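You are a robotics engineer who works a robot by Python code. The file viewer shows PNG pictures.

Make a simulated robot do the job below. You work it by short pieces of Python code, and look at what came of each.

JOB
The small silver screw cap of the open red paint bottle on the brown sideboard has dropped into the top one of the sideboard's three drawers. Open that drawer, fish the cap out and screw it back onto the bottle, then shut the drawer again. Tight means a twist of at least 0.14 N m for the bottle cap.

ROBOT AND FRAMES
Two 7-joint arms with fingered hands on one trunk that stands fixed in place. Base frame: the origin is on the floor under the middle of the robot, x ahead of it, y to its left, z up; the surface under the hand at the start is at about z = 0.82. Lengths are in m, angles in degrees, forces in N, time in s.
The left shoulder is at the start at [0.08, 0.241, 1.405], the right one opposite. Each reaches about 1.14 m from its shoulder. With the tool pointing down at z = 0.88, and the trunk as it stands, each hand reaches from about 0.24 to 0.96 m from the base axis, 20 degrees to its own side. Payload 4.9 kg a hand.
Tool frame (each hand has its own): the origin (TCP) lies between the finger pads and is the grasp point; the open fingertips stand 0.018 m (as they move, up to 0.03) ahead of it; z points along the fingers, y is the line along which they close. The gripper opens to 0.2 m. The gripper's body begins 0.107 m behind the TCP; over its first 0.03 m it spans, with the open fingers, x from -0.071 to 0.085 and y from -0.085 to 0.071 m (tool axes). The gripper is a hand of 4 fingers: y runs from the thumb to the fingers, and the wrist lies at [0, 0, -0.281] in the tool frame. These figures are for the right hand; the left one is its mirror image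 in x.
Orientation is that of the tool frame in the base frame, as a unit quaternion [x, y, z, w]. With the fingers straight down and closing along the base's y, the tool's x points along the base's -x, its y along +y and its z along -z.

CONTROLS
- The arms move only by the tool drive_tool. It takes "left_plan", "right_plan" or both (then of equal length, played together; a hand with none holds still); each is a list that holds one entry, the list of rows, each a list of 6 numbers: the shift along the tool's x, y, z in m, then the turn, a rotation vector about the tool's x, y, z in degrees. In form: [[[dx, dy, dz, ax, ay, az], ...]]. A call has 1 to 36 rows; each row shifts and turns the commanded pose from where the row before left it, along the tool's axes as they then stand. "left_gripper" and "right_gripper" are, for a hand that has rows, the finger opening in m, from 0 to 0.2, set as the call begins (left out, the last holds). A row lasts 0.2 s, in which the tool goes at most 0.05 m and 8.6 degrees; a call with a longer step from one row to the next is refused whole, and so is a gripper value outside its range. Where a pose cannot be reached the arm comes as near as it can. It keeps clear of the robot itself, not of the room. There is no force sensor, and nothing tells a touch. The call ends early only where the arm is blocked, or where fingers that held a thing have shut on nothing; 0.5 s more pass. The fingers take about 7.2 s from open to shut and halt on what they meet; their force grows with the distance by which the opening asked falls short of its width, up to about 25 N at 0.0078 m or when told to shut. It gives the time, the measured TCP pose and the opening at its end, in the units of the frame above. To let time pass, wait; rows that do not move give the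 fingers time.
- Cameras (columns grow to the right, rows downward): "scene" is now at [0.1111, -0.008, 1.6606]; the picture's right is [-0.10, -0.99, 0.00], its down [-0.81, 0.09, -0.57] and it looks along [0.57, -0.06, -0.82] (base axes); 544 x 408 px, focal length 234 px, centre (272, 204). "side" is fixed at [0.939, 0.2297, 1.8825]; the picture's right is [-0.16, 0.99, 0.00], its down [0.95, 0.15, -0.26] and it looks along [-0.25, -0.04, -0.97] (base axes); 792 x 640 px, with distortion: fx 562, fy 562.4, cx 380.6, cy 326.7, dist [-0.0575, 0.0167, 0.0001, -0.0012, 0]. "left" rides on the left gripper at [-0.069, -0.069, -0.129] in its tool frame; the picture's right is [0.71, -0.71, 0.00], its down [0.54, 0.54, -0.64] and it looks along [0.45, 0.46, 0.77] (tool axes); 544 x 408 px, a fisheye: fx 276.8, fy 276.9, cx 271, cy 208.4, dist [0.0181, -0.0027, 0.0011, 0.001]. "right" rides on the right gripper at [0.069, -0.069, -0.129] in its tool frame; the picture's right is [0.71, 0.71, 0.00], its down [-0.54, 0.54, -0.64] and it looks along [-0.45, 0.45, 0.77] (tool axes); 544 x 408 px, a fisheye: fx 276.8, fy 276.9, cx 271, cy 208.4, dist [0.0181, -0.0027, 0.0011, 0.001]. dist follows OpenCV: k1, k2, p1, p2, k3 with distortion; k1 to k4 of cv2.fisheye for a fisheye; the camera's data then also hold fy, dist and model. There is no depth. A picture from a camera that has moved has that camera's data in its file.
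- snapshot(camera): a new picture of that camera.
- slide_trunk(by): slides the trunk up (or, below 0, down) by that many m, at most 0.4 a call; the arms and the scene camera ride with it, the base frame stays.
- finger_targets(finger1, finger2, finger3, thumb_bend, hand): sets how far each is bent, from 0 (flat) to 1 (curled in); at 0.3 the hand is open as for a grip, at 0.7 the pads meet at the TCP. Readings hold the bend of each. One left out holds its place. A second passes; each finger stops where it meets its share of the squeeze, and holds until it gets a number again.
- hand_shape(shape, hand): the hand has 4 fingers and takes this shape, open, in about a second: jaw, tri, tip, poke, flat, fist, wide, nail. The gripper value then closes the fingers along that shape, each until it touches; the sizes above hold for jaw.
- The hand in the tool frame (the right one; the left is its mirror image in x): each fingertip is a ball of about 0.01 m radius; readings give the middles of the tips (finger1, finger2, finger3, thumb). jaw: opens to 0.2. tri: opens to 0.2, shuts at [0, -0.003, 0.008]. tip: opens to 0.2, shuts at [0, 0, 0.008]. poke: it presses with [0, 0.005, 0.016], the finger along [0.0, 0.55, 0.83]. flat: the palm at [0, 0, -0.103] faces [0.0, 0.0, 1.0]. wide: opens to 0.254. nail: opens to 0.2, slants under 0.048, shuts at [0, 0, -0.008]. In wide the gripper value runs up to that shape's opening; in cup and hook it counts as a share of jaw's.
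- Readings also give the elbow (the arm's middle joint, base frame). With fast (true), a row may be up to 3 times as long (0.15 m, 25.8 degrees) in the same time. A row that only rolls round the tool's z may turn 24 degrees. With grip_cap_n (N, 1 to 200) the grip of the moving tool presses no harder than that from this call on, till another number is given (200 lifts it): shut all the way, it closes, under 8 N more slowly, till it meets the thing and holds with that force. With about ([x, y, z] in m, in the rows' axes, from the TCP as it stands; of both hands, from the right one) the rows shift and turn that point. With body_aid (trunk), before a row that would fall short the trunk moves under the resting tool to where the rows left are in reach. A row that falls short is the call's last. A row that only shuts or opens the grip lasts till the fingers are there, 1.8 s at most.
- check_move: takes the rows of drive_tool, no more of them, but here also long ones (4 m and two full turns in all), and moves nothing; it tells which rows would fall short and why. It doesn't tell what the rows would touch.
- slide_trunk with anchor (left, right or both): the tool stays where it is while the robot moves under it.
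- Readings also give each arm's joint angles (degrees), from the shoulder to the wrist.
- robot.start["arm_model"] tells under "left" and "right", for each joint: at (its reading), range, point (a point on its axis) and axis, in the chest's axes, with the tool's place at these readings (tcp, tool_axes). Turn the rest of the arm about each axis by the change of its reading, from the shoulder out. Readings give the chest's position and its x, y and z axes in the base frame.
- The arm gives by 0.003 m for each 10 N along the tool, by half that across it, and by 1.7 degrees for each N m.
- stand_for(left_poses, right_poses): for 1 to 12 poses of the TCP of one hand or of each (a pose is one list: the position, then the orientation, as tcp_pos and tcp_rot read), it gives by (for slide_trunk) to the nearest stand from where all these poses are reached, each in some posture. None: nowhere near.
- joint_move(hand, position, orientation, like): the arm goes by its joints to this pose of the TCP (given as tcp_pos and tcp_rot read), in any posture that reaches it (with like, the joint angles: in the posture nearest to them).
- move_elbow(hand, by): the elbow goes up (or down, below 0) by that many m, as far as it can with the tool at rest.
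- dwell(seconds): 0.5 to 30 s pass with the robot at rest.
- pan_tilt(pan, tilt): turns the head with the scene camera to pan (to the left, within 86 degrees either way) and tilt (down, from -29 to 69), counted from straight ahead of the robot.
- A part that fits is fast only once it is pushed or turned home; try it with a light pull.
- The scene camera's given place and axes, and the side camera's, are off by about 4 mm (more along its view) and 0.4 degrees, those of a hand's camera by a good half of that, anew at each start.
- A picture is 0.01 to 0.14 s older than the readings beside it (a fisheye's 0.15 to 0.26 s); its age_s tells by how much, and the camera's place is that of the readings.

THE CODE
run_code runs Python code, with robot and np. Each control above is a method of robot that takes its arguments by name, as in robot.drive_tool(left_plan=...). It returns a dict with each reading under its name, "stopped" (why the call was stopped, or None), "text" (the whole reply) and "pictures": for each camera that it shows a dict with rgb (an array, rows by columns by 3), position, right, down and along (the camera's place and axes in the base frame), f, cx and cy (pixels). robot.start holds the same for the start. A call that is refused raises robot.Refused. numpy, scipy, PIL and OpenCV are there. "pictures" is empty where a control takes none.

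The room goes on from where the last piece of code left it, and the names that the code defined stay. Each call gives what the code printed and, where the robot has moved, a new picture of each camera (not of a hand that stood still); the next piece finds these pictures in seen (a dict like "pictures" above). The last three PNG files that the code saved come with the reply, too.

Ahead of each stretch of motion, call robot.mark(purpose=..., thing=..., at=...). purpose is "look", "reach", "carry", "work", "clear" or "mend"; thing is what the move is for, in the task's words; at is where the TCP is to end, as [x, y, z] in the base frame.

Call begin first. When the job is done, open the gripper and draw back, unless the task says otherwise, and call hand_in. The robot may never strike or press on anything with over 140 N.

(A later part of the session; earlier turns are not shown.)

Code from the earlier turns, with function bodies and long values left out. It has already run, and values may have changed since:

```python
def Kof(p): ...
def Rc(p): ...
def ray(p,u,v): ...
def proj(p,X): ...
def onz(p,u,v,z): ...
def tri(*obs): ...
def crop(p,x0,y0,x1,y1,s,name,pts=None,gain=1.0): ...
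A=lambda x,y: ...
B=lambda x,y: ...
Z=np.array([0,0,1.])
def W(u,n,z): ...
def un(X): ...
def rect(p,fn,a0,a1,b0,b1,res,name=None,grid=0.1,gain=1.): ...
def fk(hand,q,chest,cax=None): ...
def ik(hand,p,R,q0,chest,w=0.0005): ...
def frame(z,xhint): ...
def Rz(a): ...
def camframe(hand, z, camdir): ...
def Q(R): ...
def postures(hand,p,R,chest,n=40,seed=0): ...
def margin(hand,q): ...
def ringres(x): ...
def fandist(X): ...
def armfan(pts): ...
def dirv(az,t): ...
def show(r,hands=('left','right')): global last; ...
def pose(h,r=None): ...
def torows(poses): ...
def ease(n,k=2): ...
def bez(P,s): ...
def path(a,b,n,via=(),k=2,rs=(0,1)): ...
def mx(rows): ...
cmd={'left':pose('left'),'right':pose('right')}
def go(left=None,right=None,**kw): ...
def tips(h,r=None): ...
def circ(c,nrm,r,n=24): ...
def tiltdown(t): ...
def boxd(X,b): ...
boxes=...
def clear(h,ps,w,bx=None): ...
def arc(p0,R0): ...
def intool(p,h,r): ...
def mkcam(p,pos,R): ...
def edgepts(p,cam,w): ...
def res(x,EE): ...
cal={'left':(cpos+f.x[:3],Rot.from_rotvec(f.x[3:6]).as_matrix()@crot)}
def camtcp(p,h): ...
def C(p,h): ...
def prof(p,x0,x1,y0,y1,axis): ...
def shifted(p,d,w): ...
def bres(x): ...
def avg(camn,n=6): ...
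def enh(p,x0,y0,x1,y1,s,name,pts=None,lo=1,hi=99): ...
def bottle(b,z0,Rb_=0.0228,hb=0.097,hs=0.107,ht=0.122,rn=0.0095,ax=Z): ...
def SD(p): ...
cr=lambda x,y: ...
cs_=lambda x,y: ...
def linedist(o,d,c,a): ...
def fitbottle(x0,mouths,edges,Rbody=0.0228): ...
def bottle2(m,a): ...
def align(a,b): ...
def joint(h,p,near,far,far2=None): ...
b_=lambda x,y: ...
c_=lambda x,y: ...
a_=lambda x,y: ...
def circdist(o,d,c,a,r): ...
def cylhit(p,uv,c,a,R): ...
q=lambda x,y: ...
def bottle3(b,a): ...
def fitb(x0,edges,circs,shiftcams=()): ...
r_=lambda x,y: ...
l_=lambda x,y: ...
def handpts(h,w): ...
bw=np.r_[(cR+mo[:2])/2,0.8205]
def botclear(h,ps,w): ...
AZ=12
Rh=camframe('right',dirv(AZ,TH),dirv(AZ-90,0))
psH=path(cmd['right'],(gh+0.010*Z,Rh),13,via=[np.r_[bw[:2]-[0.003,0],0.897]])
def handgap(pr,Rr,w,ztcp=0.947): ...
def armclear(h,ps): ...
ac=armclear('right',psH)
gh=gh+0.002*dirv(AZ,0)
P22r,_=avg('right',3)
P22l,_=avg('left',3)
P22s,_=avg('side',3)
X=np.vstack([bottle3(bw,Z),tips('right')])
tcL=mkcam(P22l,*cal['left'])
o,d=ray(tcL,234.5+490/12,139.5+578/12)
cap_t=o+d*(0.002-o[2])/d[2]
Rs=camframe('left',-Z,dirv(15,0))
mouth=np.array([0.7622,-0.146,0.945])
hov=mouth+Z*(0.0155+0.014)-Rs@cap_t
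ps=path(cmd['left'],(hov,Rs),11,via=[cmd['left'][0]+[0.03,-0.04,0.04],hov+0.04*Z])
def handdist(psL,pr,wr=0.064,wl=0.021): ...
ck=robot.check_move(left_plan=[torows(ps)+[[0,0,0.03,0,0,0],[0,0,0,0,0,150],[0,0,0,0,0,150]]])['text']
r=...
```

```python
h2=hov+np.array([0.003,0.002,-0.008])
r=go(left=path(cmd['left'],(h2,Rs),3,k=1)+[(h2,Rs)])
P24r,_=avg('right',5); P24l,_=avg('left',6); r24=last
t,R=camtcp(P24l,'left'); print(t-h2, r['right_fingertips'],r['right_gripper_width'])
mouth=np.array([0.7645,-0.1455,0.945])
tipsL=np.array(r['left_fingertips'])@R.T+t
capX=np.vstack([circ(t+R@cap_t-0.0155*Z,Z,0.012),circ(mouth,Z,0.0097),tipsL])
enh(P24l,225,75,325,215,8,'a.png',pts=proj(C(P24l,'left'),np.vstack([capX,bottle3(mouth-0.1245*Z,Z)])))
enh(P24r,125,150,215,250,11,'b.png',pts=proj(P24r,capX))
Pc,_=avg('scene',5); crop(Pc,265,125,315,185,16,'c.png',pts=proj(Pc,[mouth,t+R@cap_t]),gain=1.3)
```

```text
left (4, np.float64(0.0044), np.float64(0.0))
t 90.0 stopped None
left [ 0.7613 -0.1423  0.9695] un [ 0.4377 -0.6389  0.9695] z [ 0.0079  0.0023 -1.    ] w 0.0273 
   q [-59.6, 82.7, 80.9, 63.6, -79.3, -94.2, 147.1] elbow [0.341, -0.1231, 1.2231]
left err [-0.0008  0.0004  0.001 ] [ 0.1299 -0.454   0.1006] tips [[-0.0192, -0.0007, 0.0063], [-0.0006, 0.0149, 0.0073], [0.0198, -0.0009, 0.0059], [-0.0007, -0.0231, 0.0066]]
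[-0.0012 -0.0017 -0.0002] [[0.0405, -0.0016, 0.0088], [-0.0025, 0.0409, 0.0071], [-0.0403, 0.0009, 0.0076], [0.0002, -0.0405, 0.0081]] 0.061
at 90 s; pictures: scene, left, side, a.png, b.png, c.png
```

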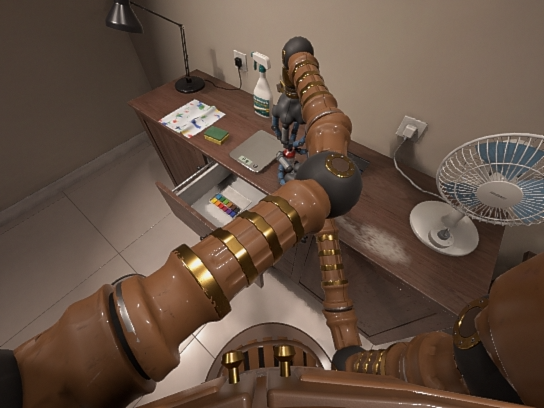

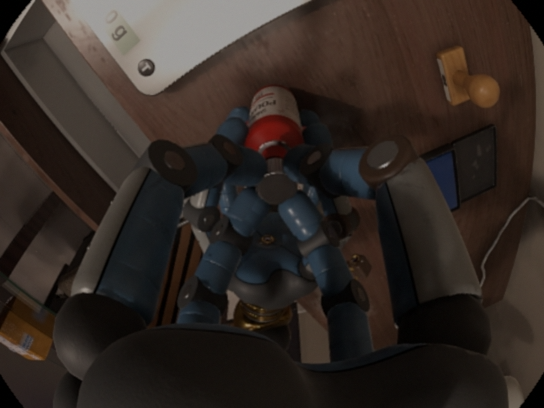

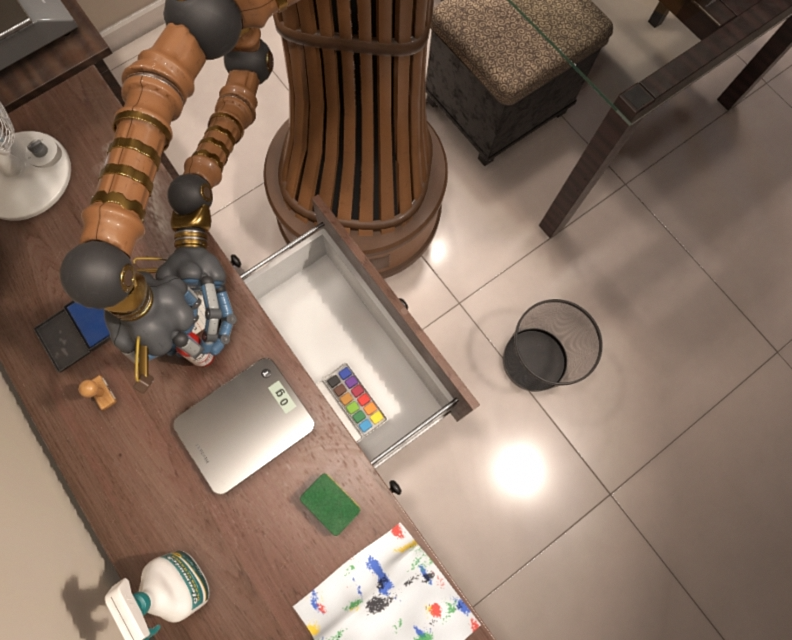

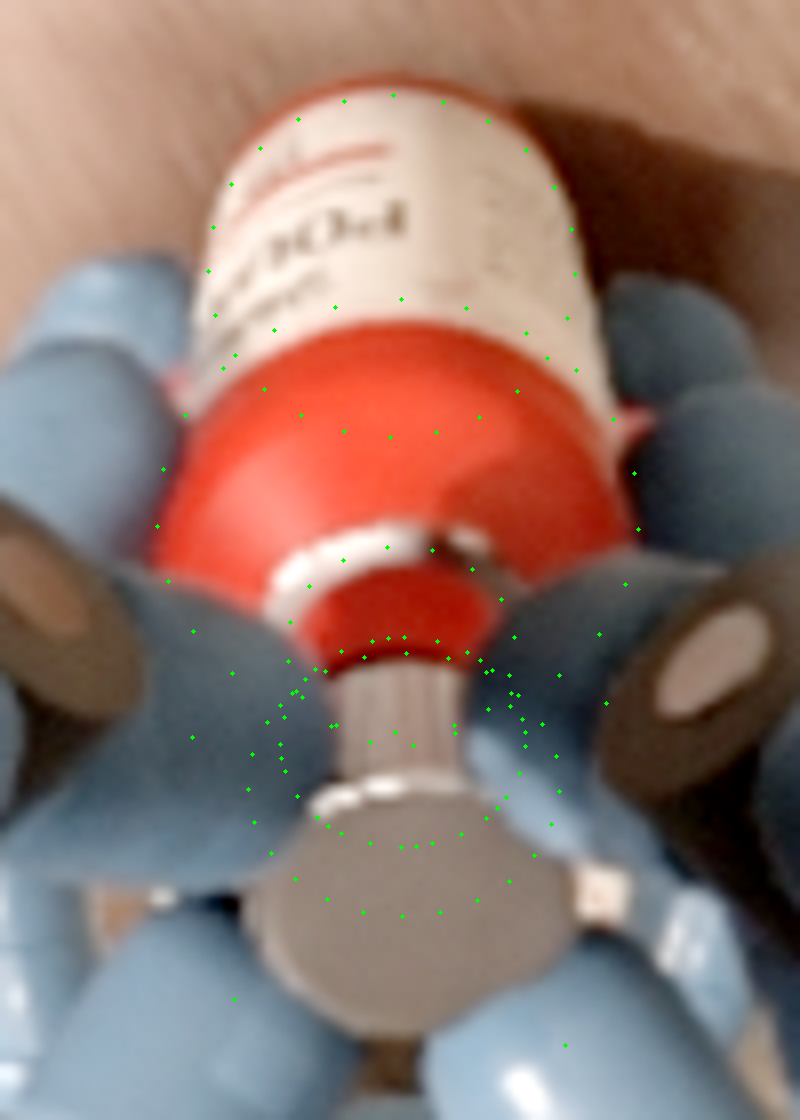

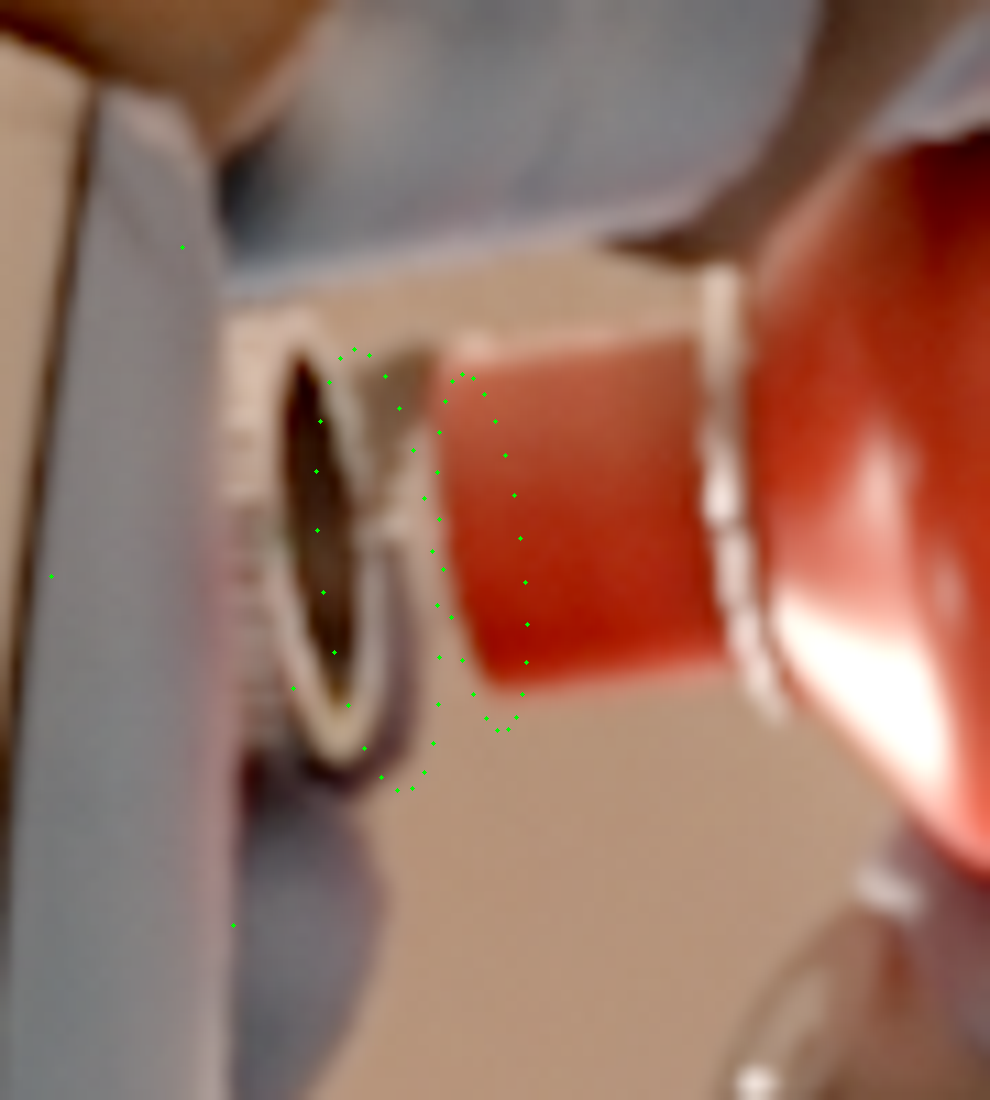

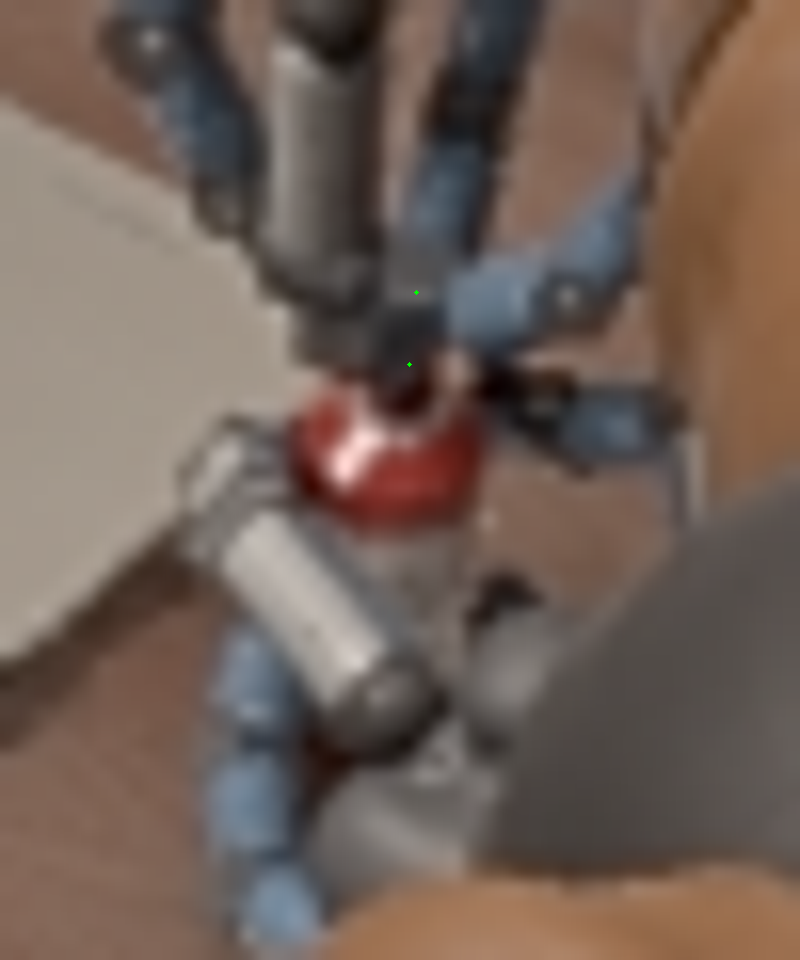

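```python
h3=h2+0.0002*dirv(105,0)-0.0145*Z
r=go(left=path(cmd['left'],(h3,Rs),5,k=1)+[(h3,Rs)])
def look(tag=''):
    global Pr,Pl
    Pr,_=avg('right',4); Pl,_=avg('left',5)
    print('camtcp err',camtcp(Pl,'left')[0]-cmd['left'][0],'R tips',last['right_fingertips'],last['right_gripper_width'])
    enh(Pl,215,85,335,225,7,'a.png'); enh(Pr,125,150,215,250,11,'b.png'); crop(Pr,130,110,400,260,4,'c.png',gain=1.3)
look(); P25r,P25l=Pr,Pl
```

```text
left (6, np.float64(0.0036), np.float64(0.0))
t 91.3 stopped None
left [ 0.7605 -0.1415  0.9533] un [ 0.4377 -0.6378  0.9533] z [ 0.0072 -0.0005 -1.    ] w 0.0273 
   q [-59.6, 81.7, 81.2, 63.4, -78.5, -93.5, 147.3] elbow [0.3377, -0.123, 1.2166]
left err [-0.0015  0.001  -0.0007] [-0.0266 -0.4121  0.1006] tips [[-0.0192, -0.0007, 0.0063], [-0.0006, 0.0149, 0.0073], [0.0198, -0.0009, 0.0059], [-0.0007, -0.0231, 0.0066]]
camtcp err [-0.0007 -0.0002 -0.0008] R tips [[0.0405, -0.0016, 0.0088], [-0.0025, 0.0409, 0.0071], [-0.0403, 0.0009, 0.0076], [0.0002, -0.0405, 0.0081]] 0.061
at 91 s; pictures: scene, left, side, a.png, b.png, c.png
```

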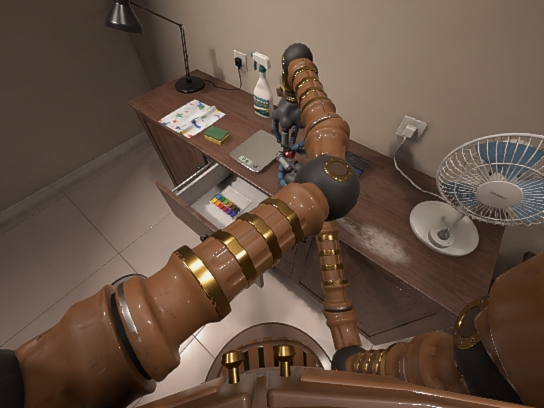

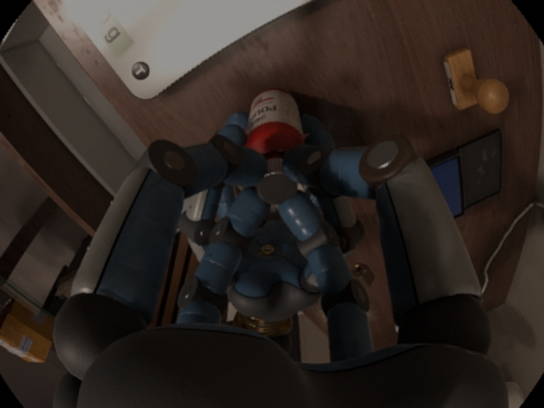

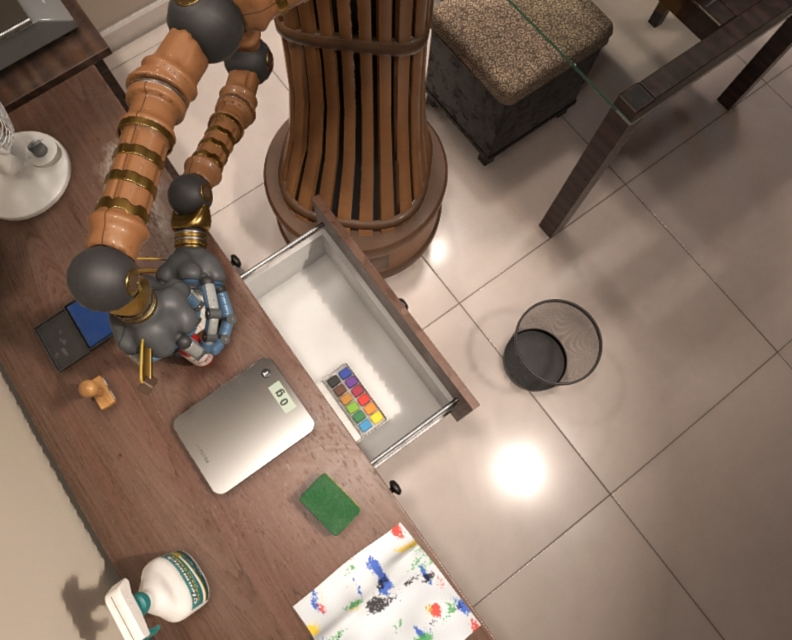

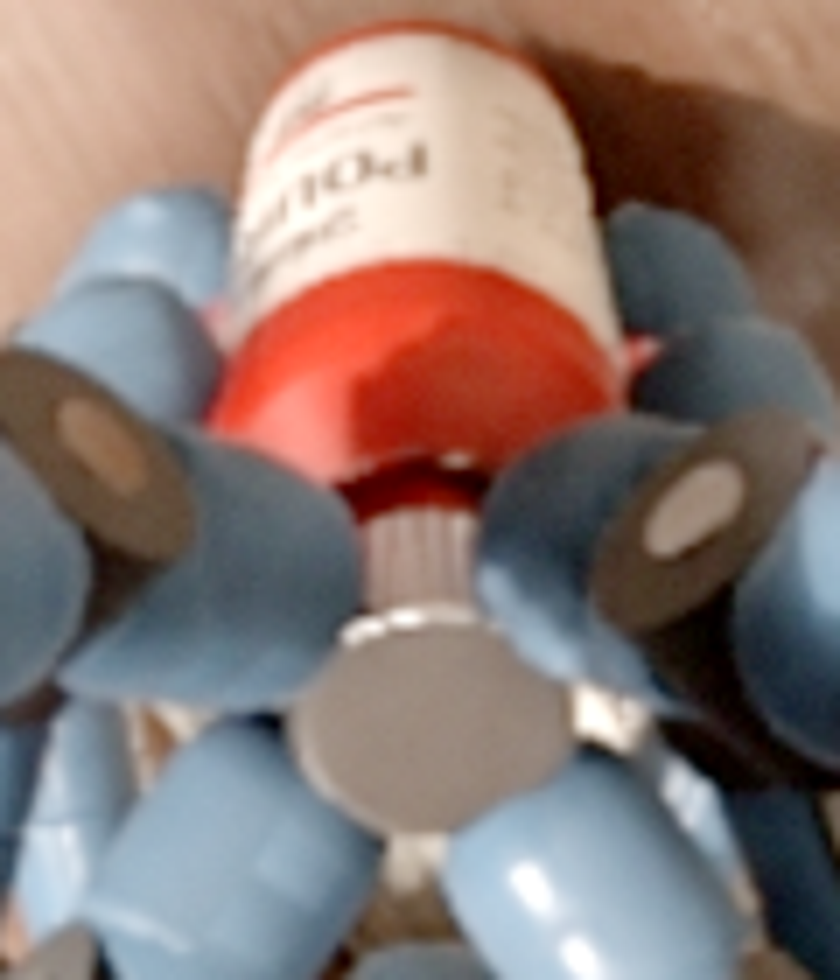

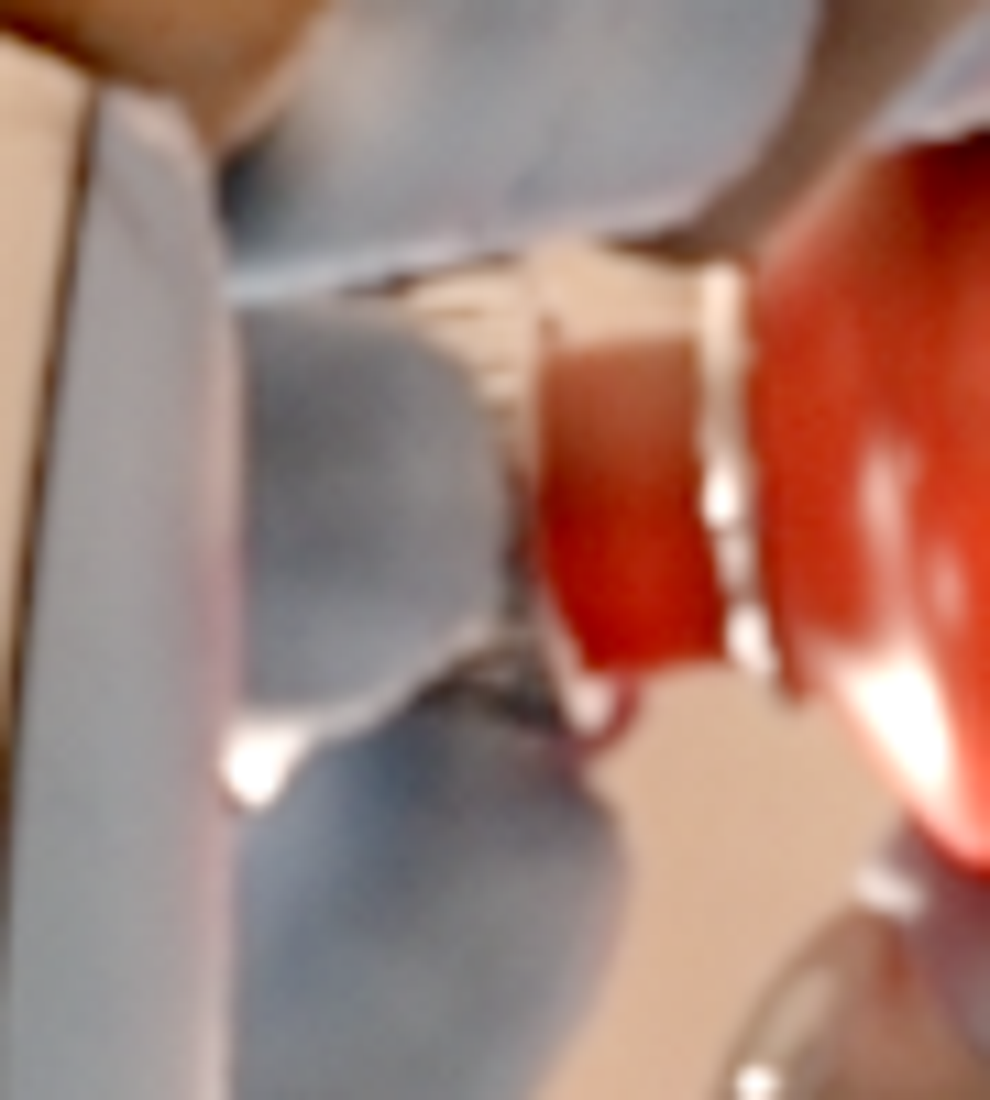

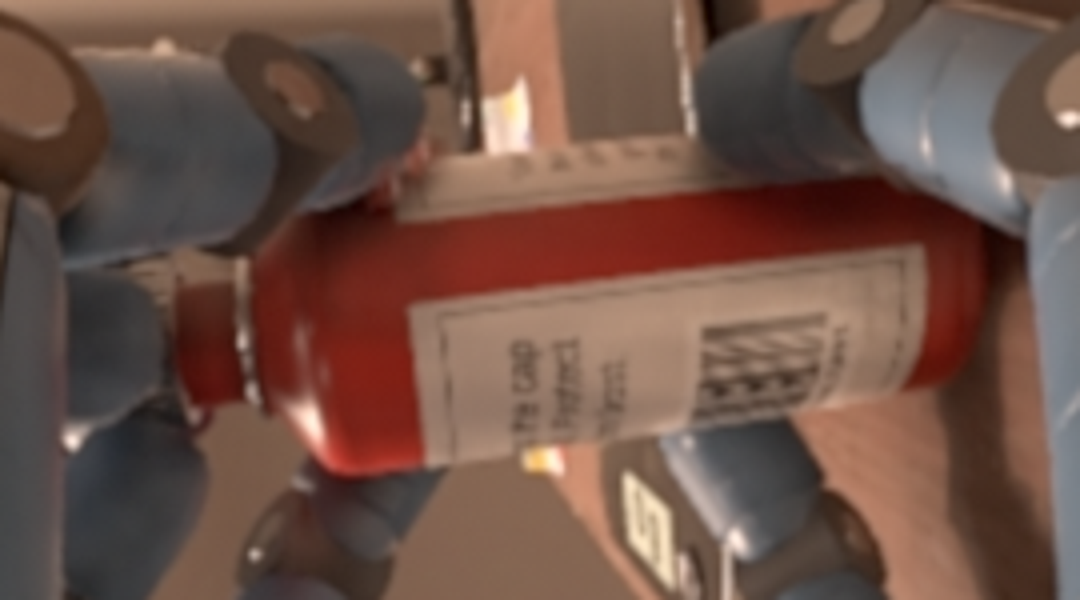

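```python
h4=h3-0.007*Z
r=go(left=path(cmd['left'],(h4,Rs),3,k=1)+[(h4,Rs)])
look(); P26r,P26l=Pr,Pl
```

```text
left (4, np.float64(0.0035), np.float64(0.0))
t 92.2 stopped None
left [ 0.7599 -0.1428  0.9507] un [ 0.4364 -0.6383  0.9507] z [ 0.0082 -0.0022 -1.    ] w 0.0274 
   q [-59.7, 82.2, 82.5, 63.5, -79.5, -92.4, 147.1] elbow [0.3389, -0.1184, 1.2163]
left err [-0.0021 -0.0003  0.0037] [-0.1258 -0.4696  0.0015] tips [[-0.0192, -0.0007, 0.0063], [-0.0006, 0.0149, 0.0073], [0.0198, -0.0009, 0.0059], [-0.0007, -0.0231, 0.0066]]
camtcp err [-0.0002  0.      0.0033] R tips [[0.0411, -0.0016, 0.0078], [-0.0025, 0.0409, 0.0071], [-0.0403, 0.0009, 0.0076], [0.0003, -0.0405, 0.0075]] 0.0609
at 92 s; pictures: scene, left, side, a.png, b.png, c.png
```

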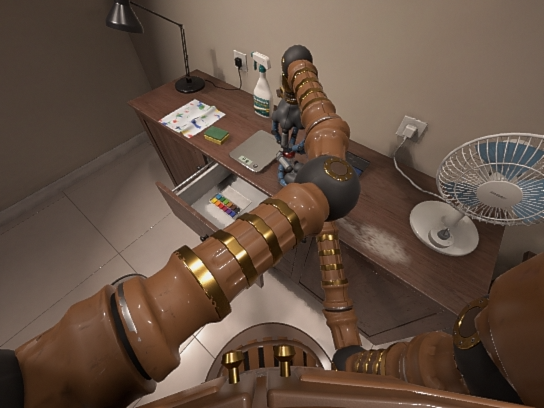

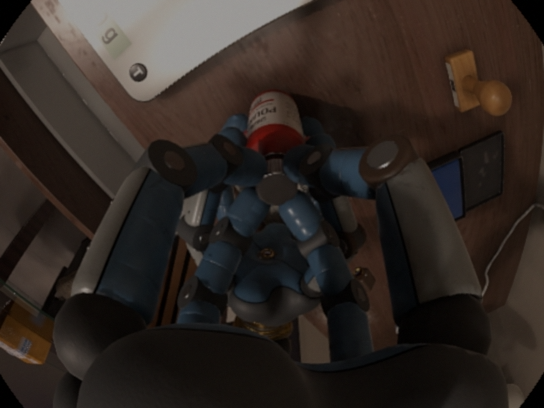

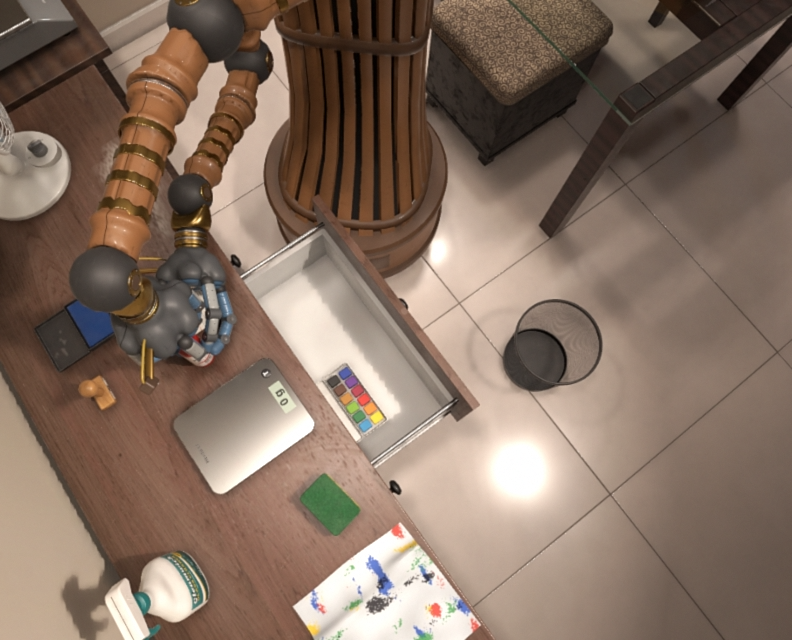

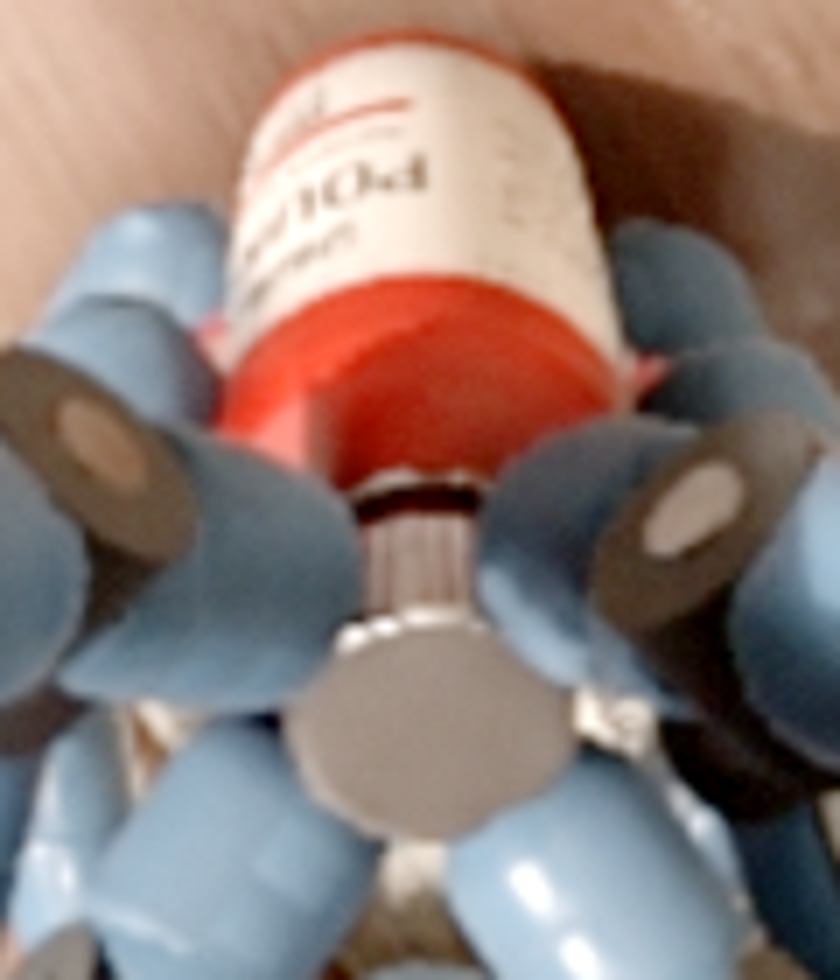

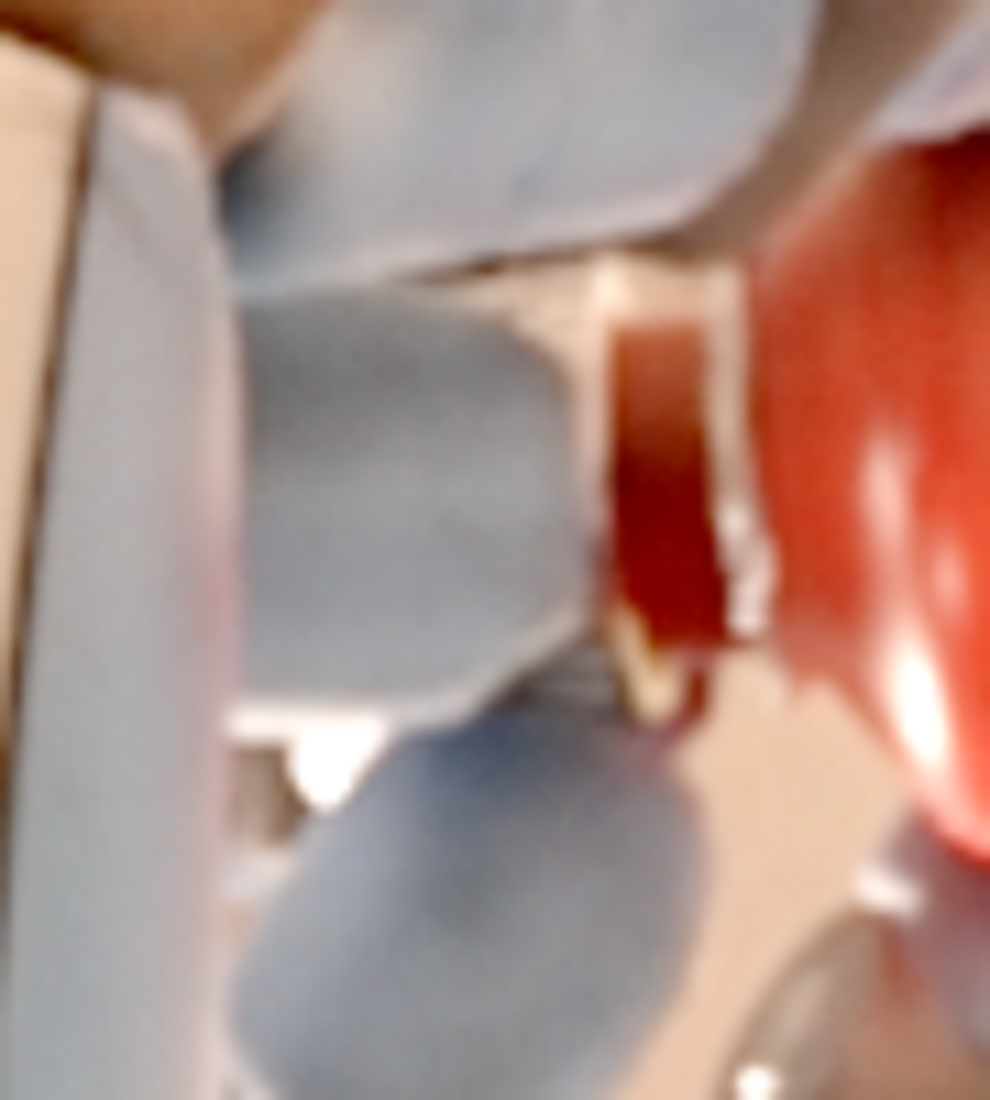

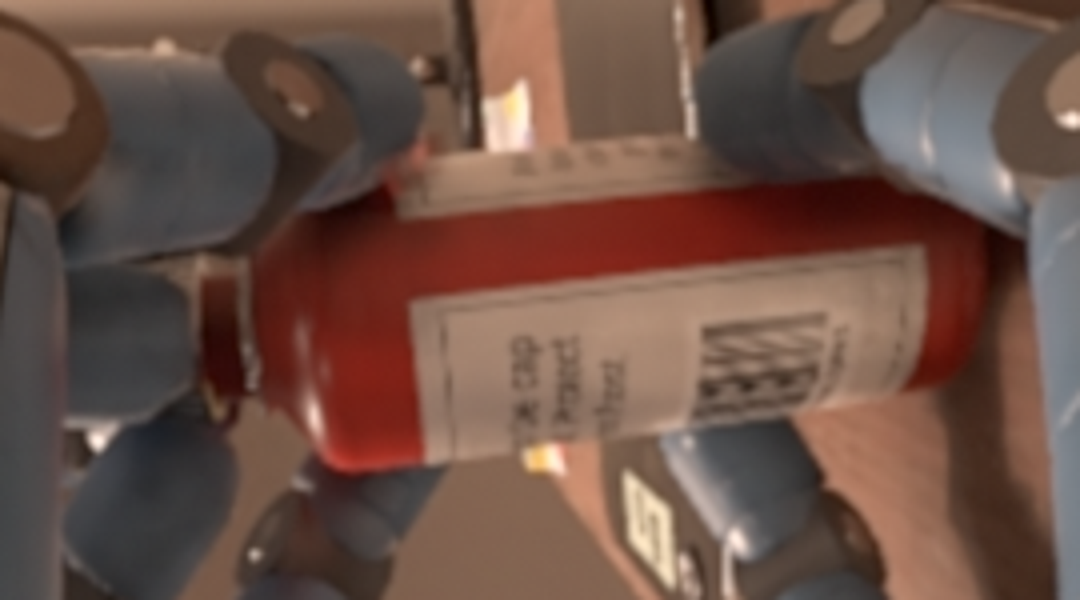

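```python
ax_t=np.array([-0.0006,-0.0037,0.006])
def screw(st,ang,n,pitch=0.0032,k=2):
    c=st[0]+st[1]@ax_t; out=[]
    for s in ease(n,k):
        R=st[1]@Rz(ang*s); out.append((c-R@ax_t-Z*pitch*ang*s/360,R))
    return out
ps=screw(cmd['left'],90,12,k=1)
print(mx(torows(ps)),min(handdist(screw((h4+0.003*Z,Rs),320,40),cmd['right'])))
robot.mark(purpose='work',thing='silver screw cap',at=ps[-1][0].tolist())
r=go(left=ps)
look(); P27r,P27l=Pr,Pl
```

```text
(12, np.float64(0.0005), np.float64(8.18)) 0.0024
left (12, np.float64(0.0005), np.float64(8.18))
t 95.1 stopped None
left [ 0.7662 -0.141   0.9503] un [ 0.4421 -0.6415  0.9503] z [ 0.0058 -0.0016 -1.    ] w 0.0281 
   q [-58.1, 79.3, 77.3, 61.9, -74.3, -95.5, 58.1] elbow [0.3482, -0.1093, 1.1987]
left err [-0.0007 -0.0007  0.0041] [-0.089  -0.332  -0.0178] tips [[-0.0192, -0.0007, 0.0063], [-0.0006, 0.0149, 0.0073], [0.0195, -0.0007, 0.0048], [-0.0007, -0.0231, 0.0066]]
camtcp err [-0.001  -0.0018  0.0035] R tips [[0.0411, -0.0016, 0.0078], [-0.0025, 0.0409, 0.0071], [-0.0403, 0.0009, 0.0076], [0.0003, -0.0405, 0.0075]] 0.0613
at 95 s; pictures: scene, left, side, a.png, b.png, c.png
```

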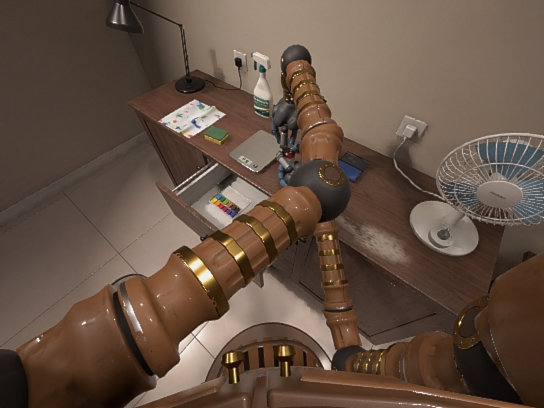

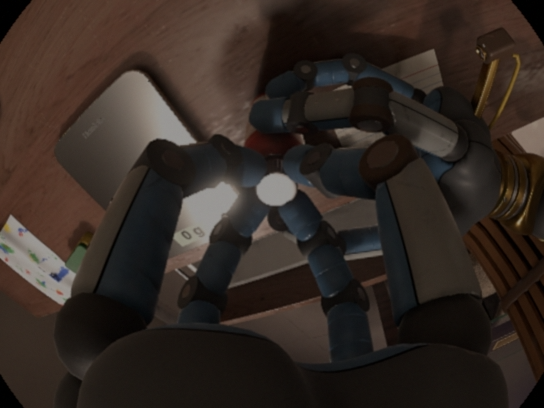

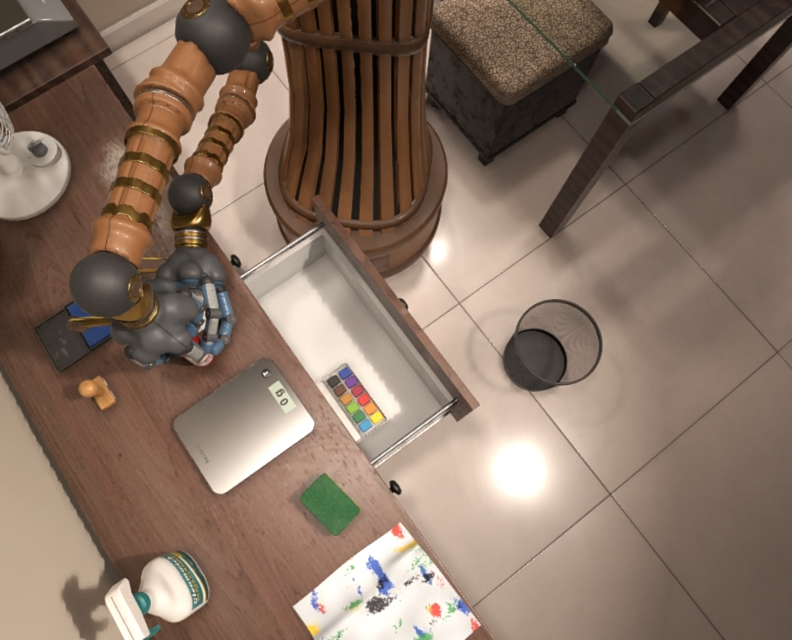

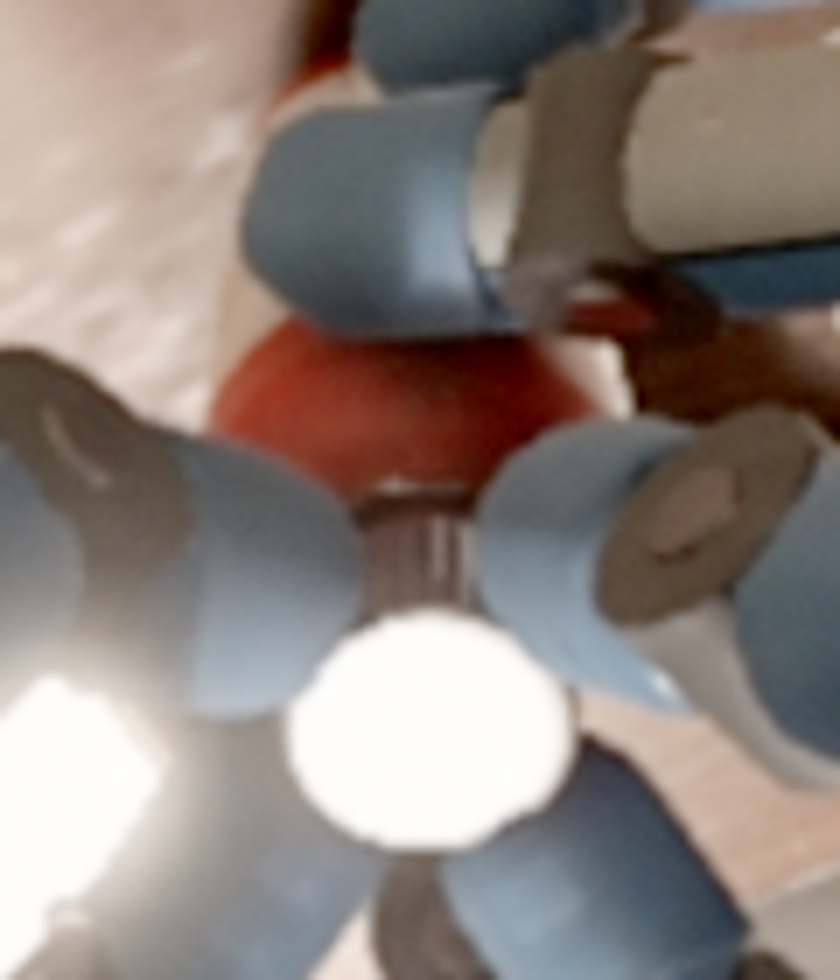

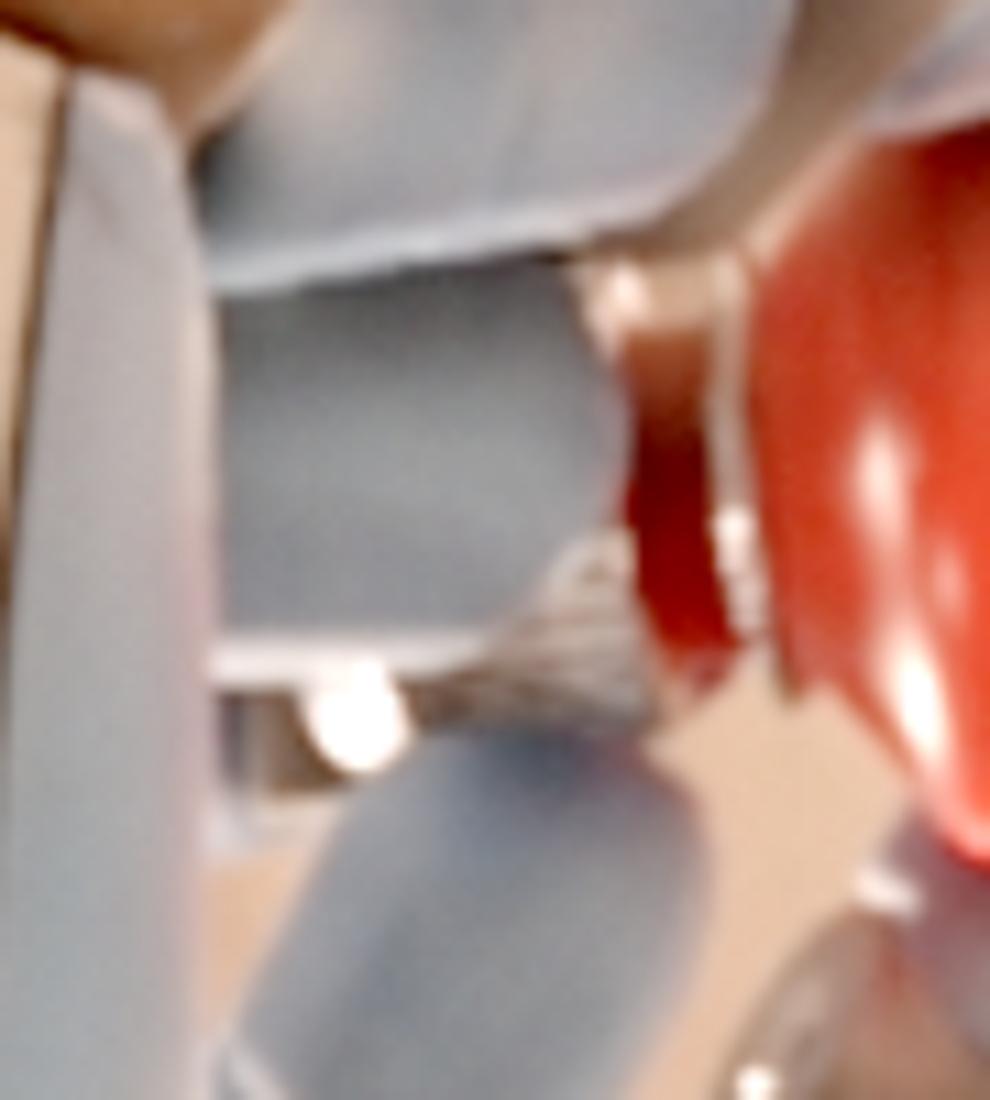

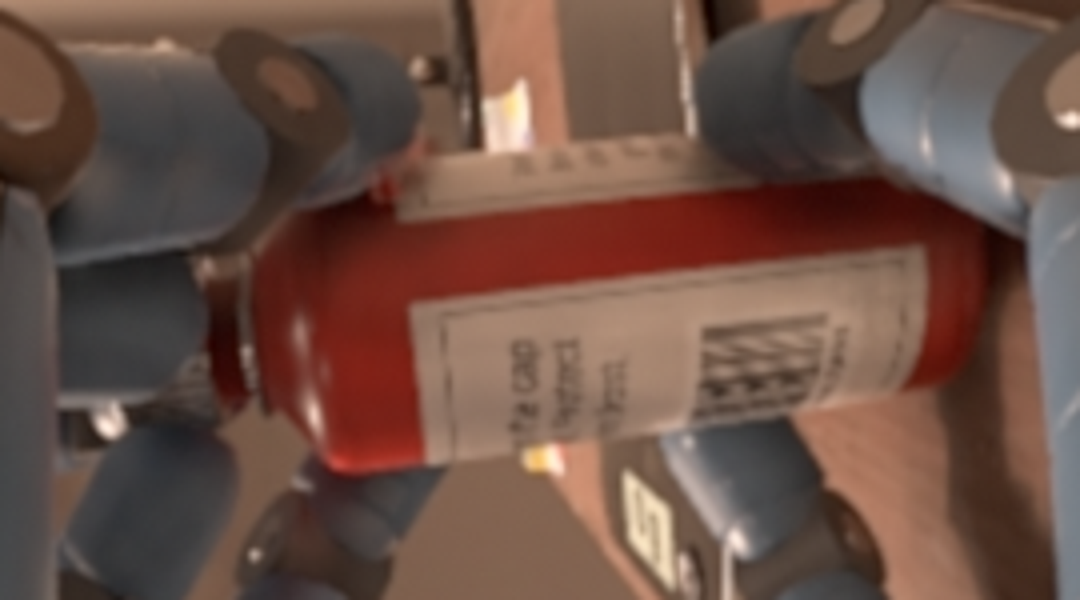

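```python
ps=screw(cmd['left'],135,17,k=1,pitch=0.003)
r=go(left=ps,right=[cmd['right']]*len(ps),right_gripper=0.059)
look(); P28r,P28l=Pr,Pl
```

```text
left (17, np.float64(0.0006), np.float64(8.44))
right (17, np.float64(0.0), np.float64(0.0))
t 99.0 stopped None
left [ 0.7649 -0.1477  0.9468] un [ 0.4364 -0.6453  0.9468] z [ 0.0097  0.0033 -0.9999] w 0.0291 
   q [-56.7, 73.8, 66.8, 61.6, -64.5, -100.7, -74.0] elbow [0.3484, -0.1004, 1.1674]
right [ 0.7593 -0.146   0.8819] un [ 0.4337 -0.6401  0.8819] z [ 0.9627  0.2046 -0.1771] w 0.0599 
   q [43.0, -6.4, -45.0, 115.3, 17.0, -32.9, -155.9] elbow [0.0845, -0.2066, 0.8274]
left err [-0.0022 -0.0004  0.0017] [ 0.1883 -0.5529 -0.1816] tips [[-0.0192, -0.0007, 0.0063], [0.0001, 0.0159, 0.0066], [0.0195, -0.0002, 0.0057], [-0.0005, -0.0218, 0.0063]]
right err [-0.001  -0.0004 -0.0003] [-0.1767  0.1697  0.0223] tips [[0.0387, -0.0025, 0.0085], [-0.0017, 0.0392, 0.0081], [-0.0391, 0.0026, 0.008], [0.0001, -0.0386, 0.0084]]
camtcp err [-0.0027 -0.0002  0.002 ] R tips [[0.0387, -0.0025, 0.0085], [-0.0017, 0.0392, 0.0081], [-0.0391, 0.0026, 0.008], [0.0001, -0.0386, 0.0084]] 0.0599
at 99 s; pictures: scene, left, side, a.png, b.png, c.png
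```

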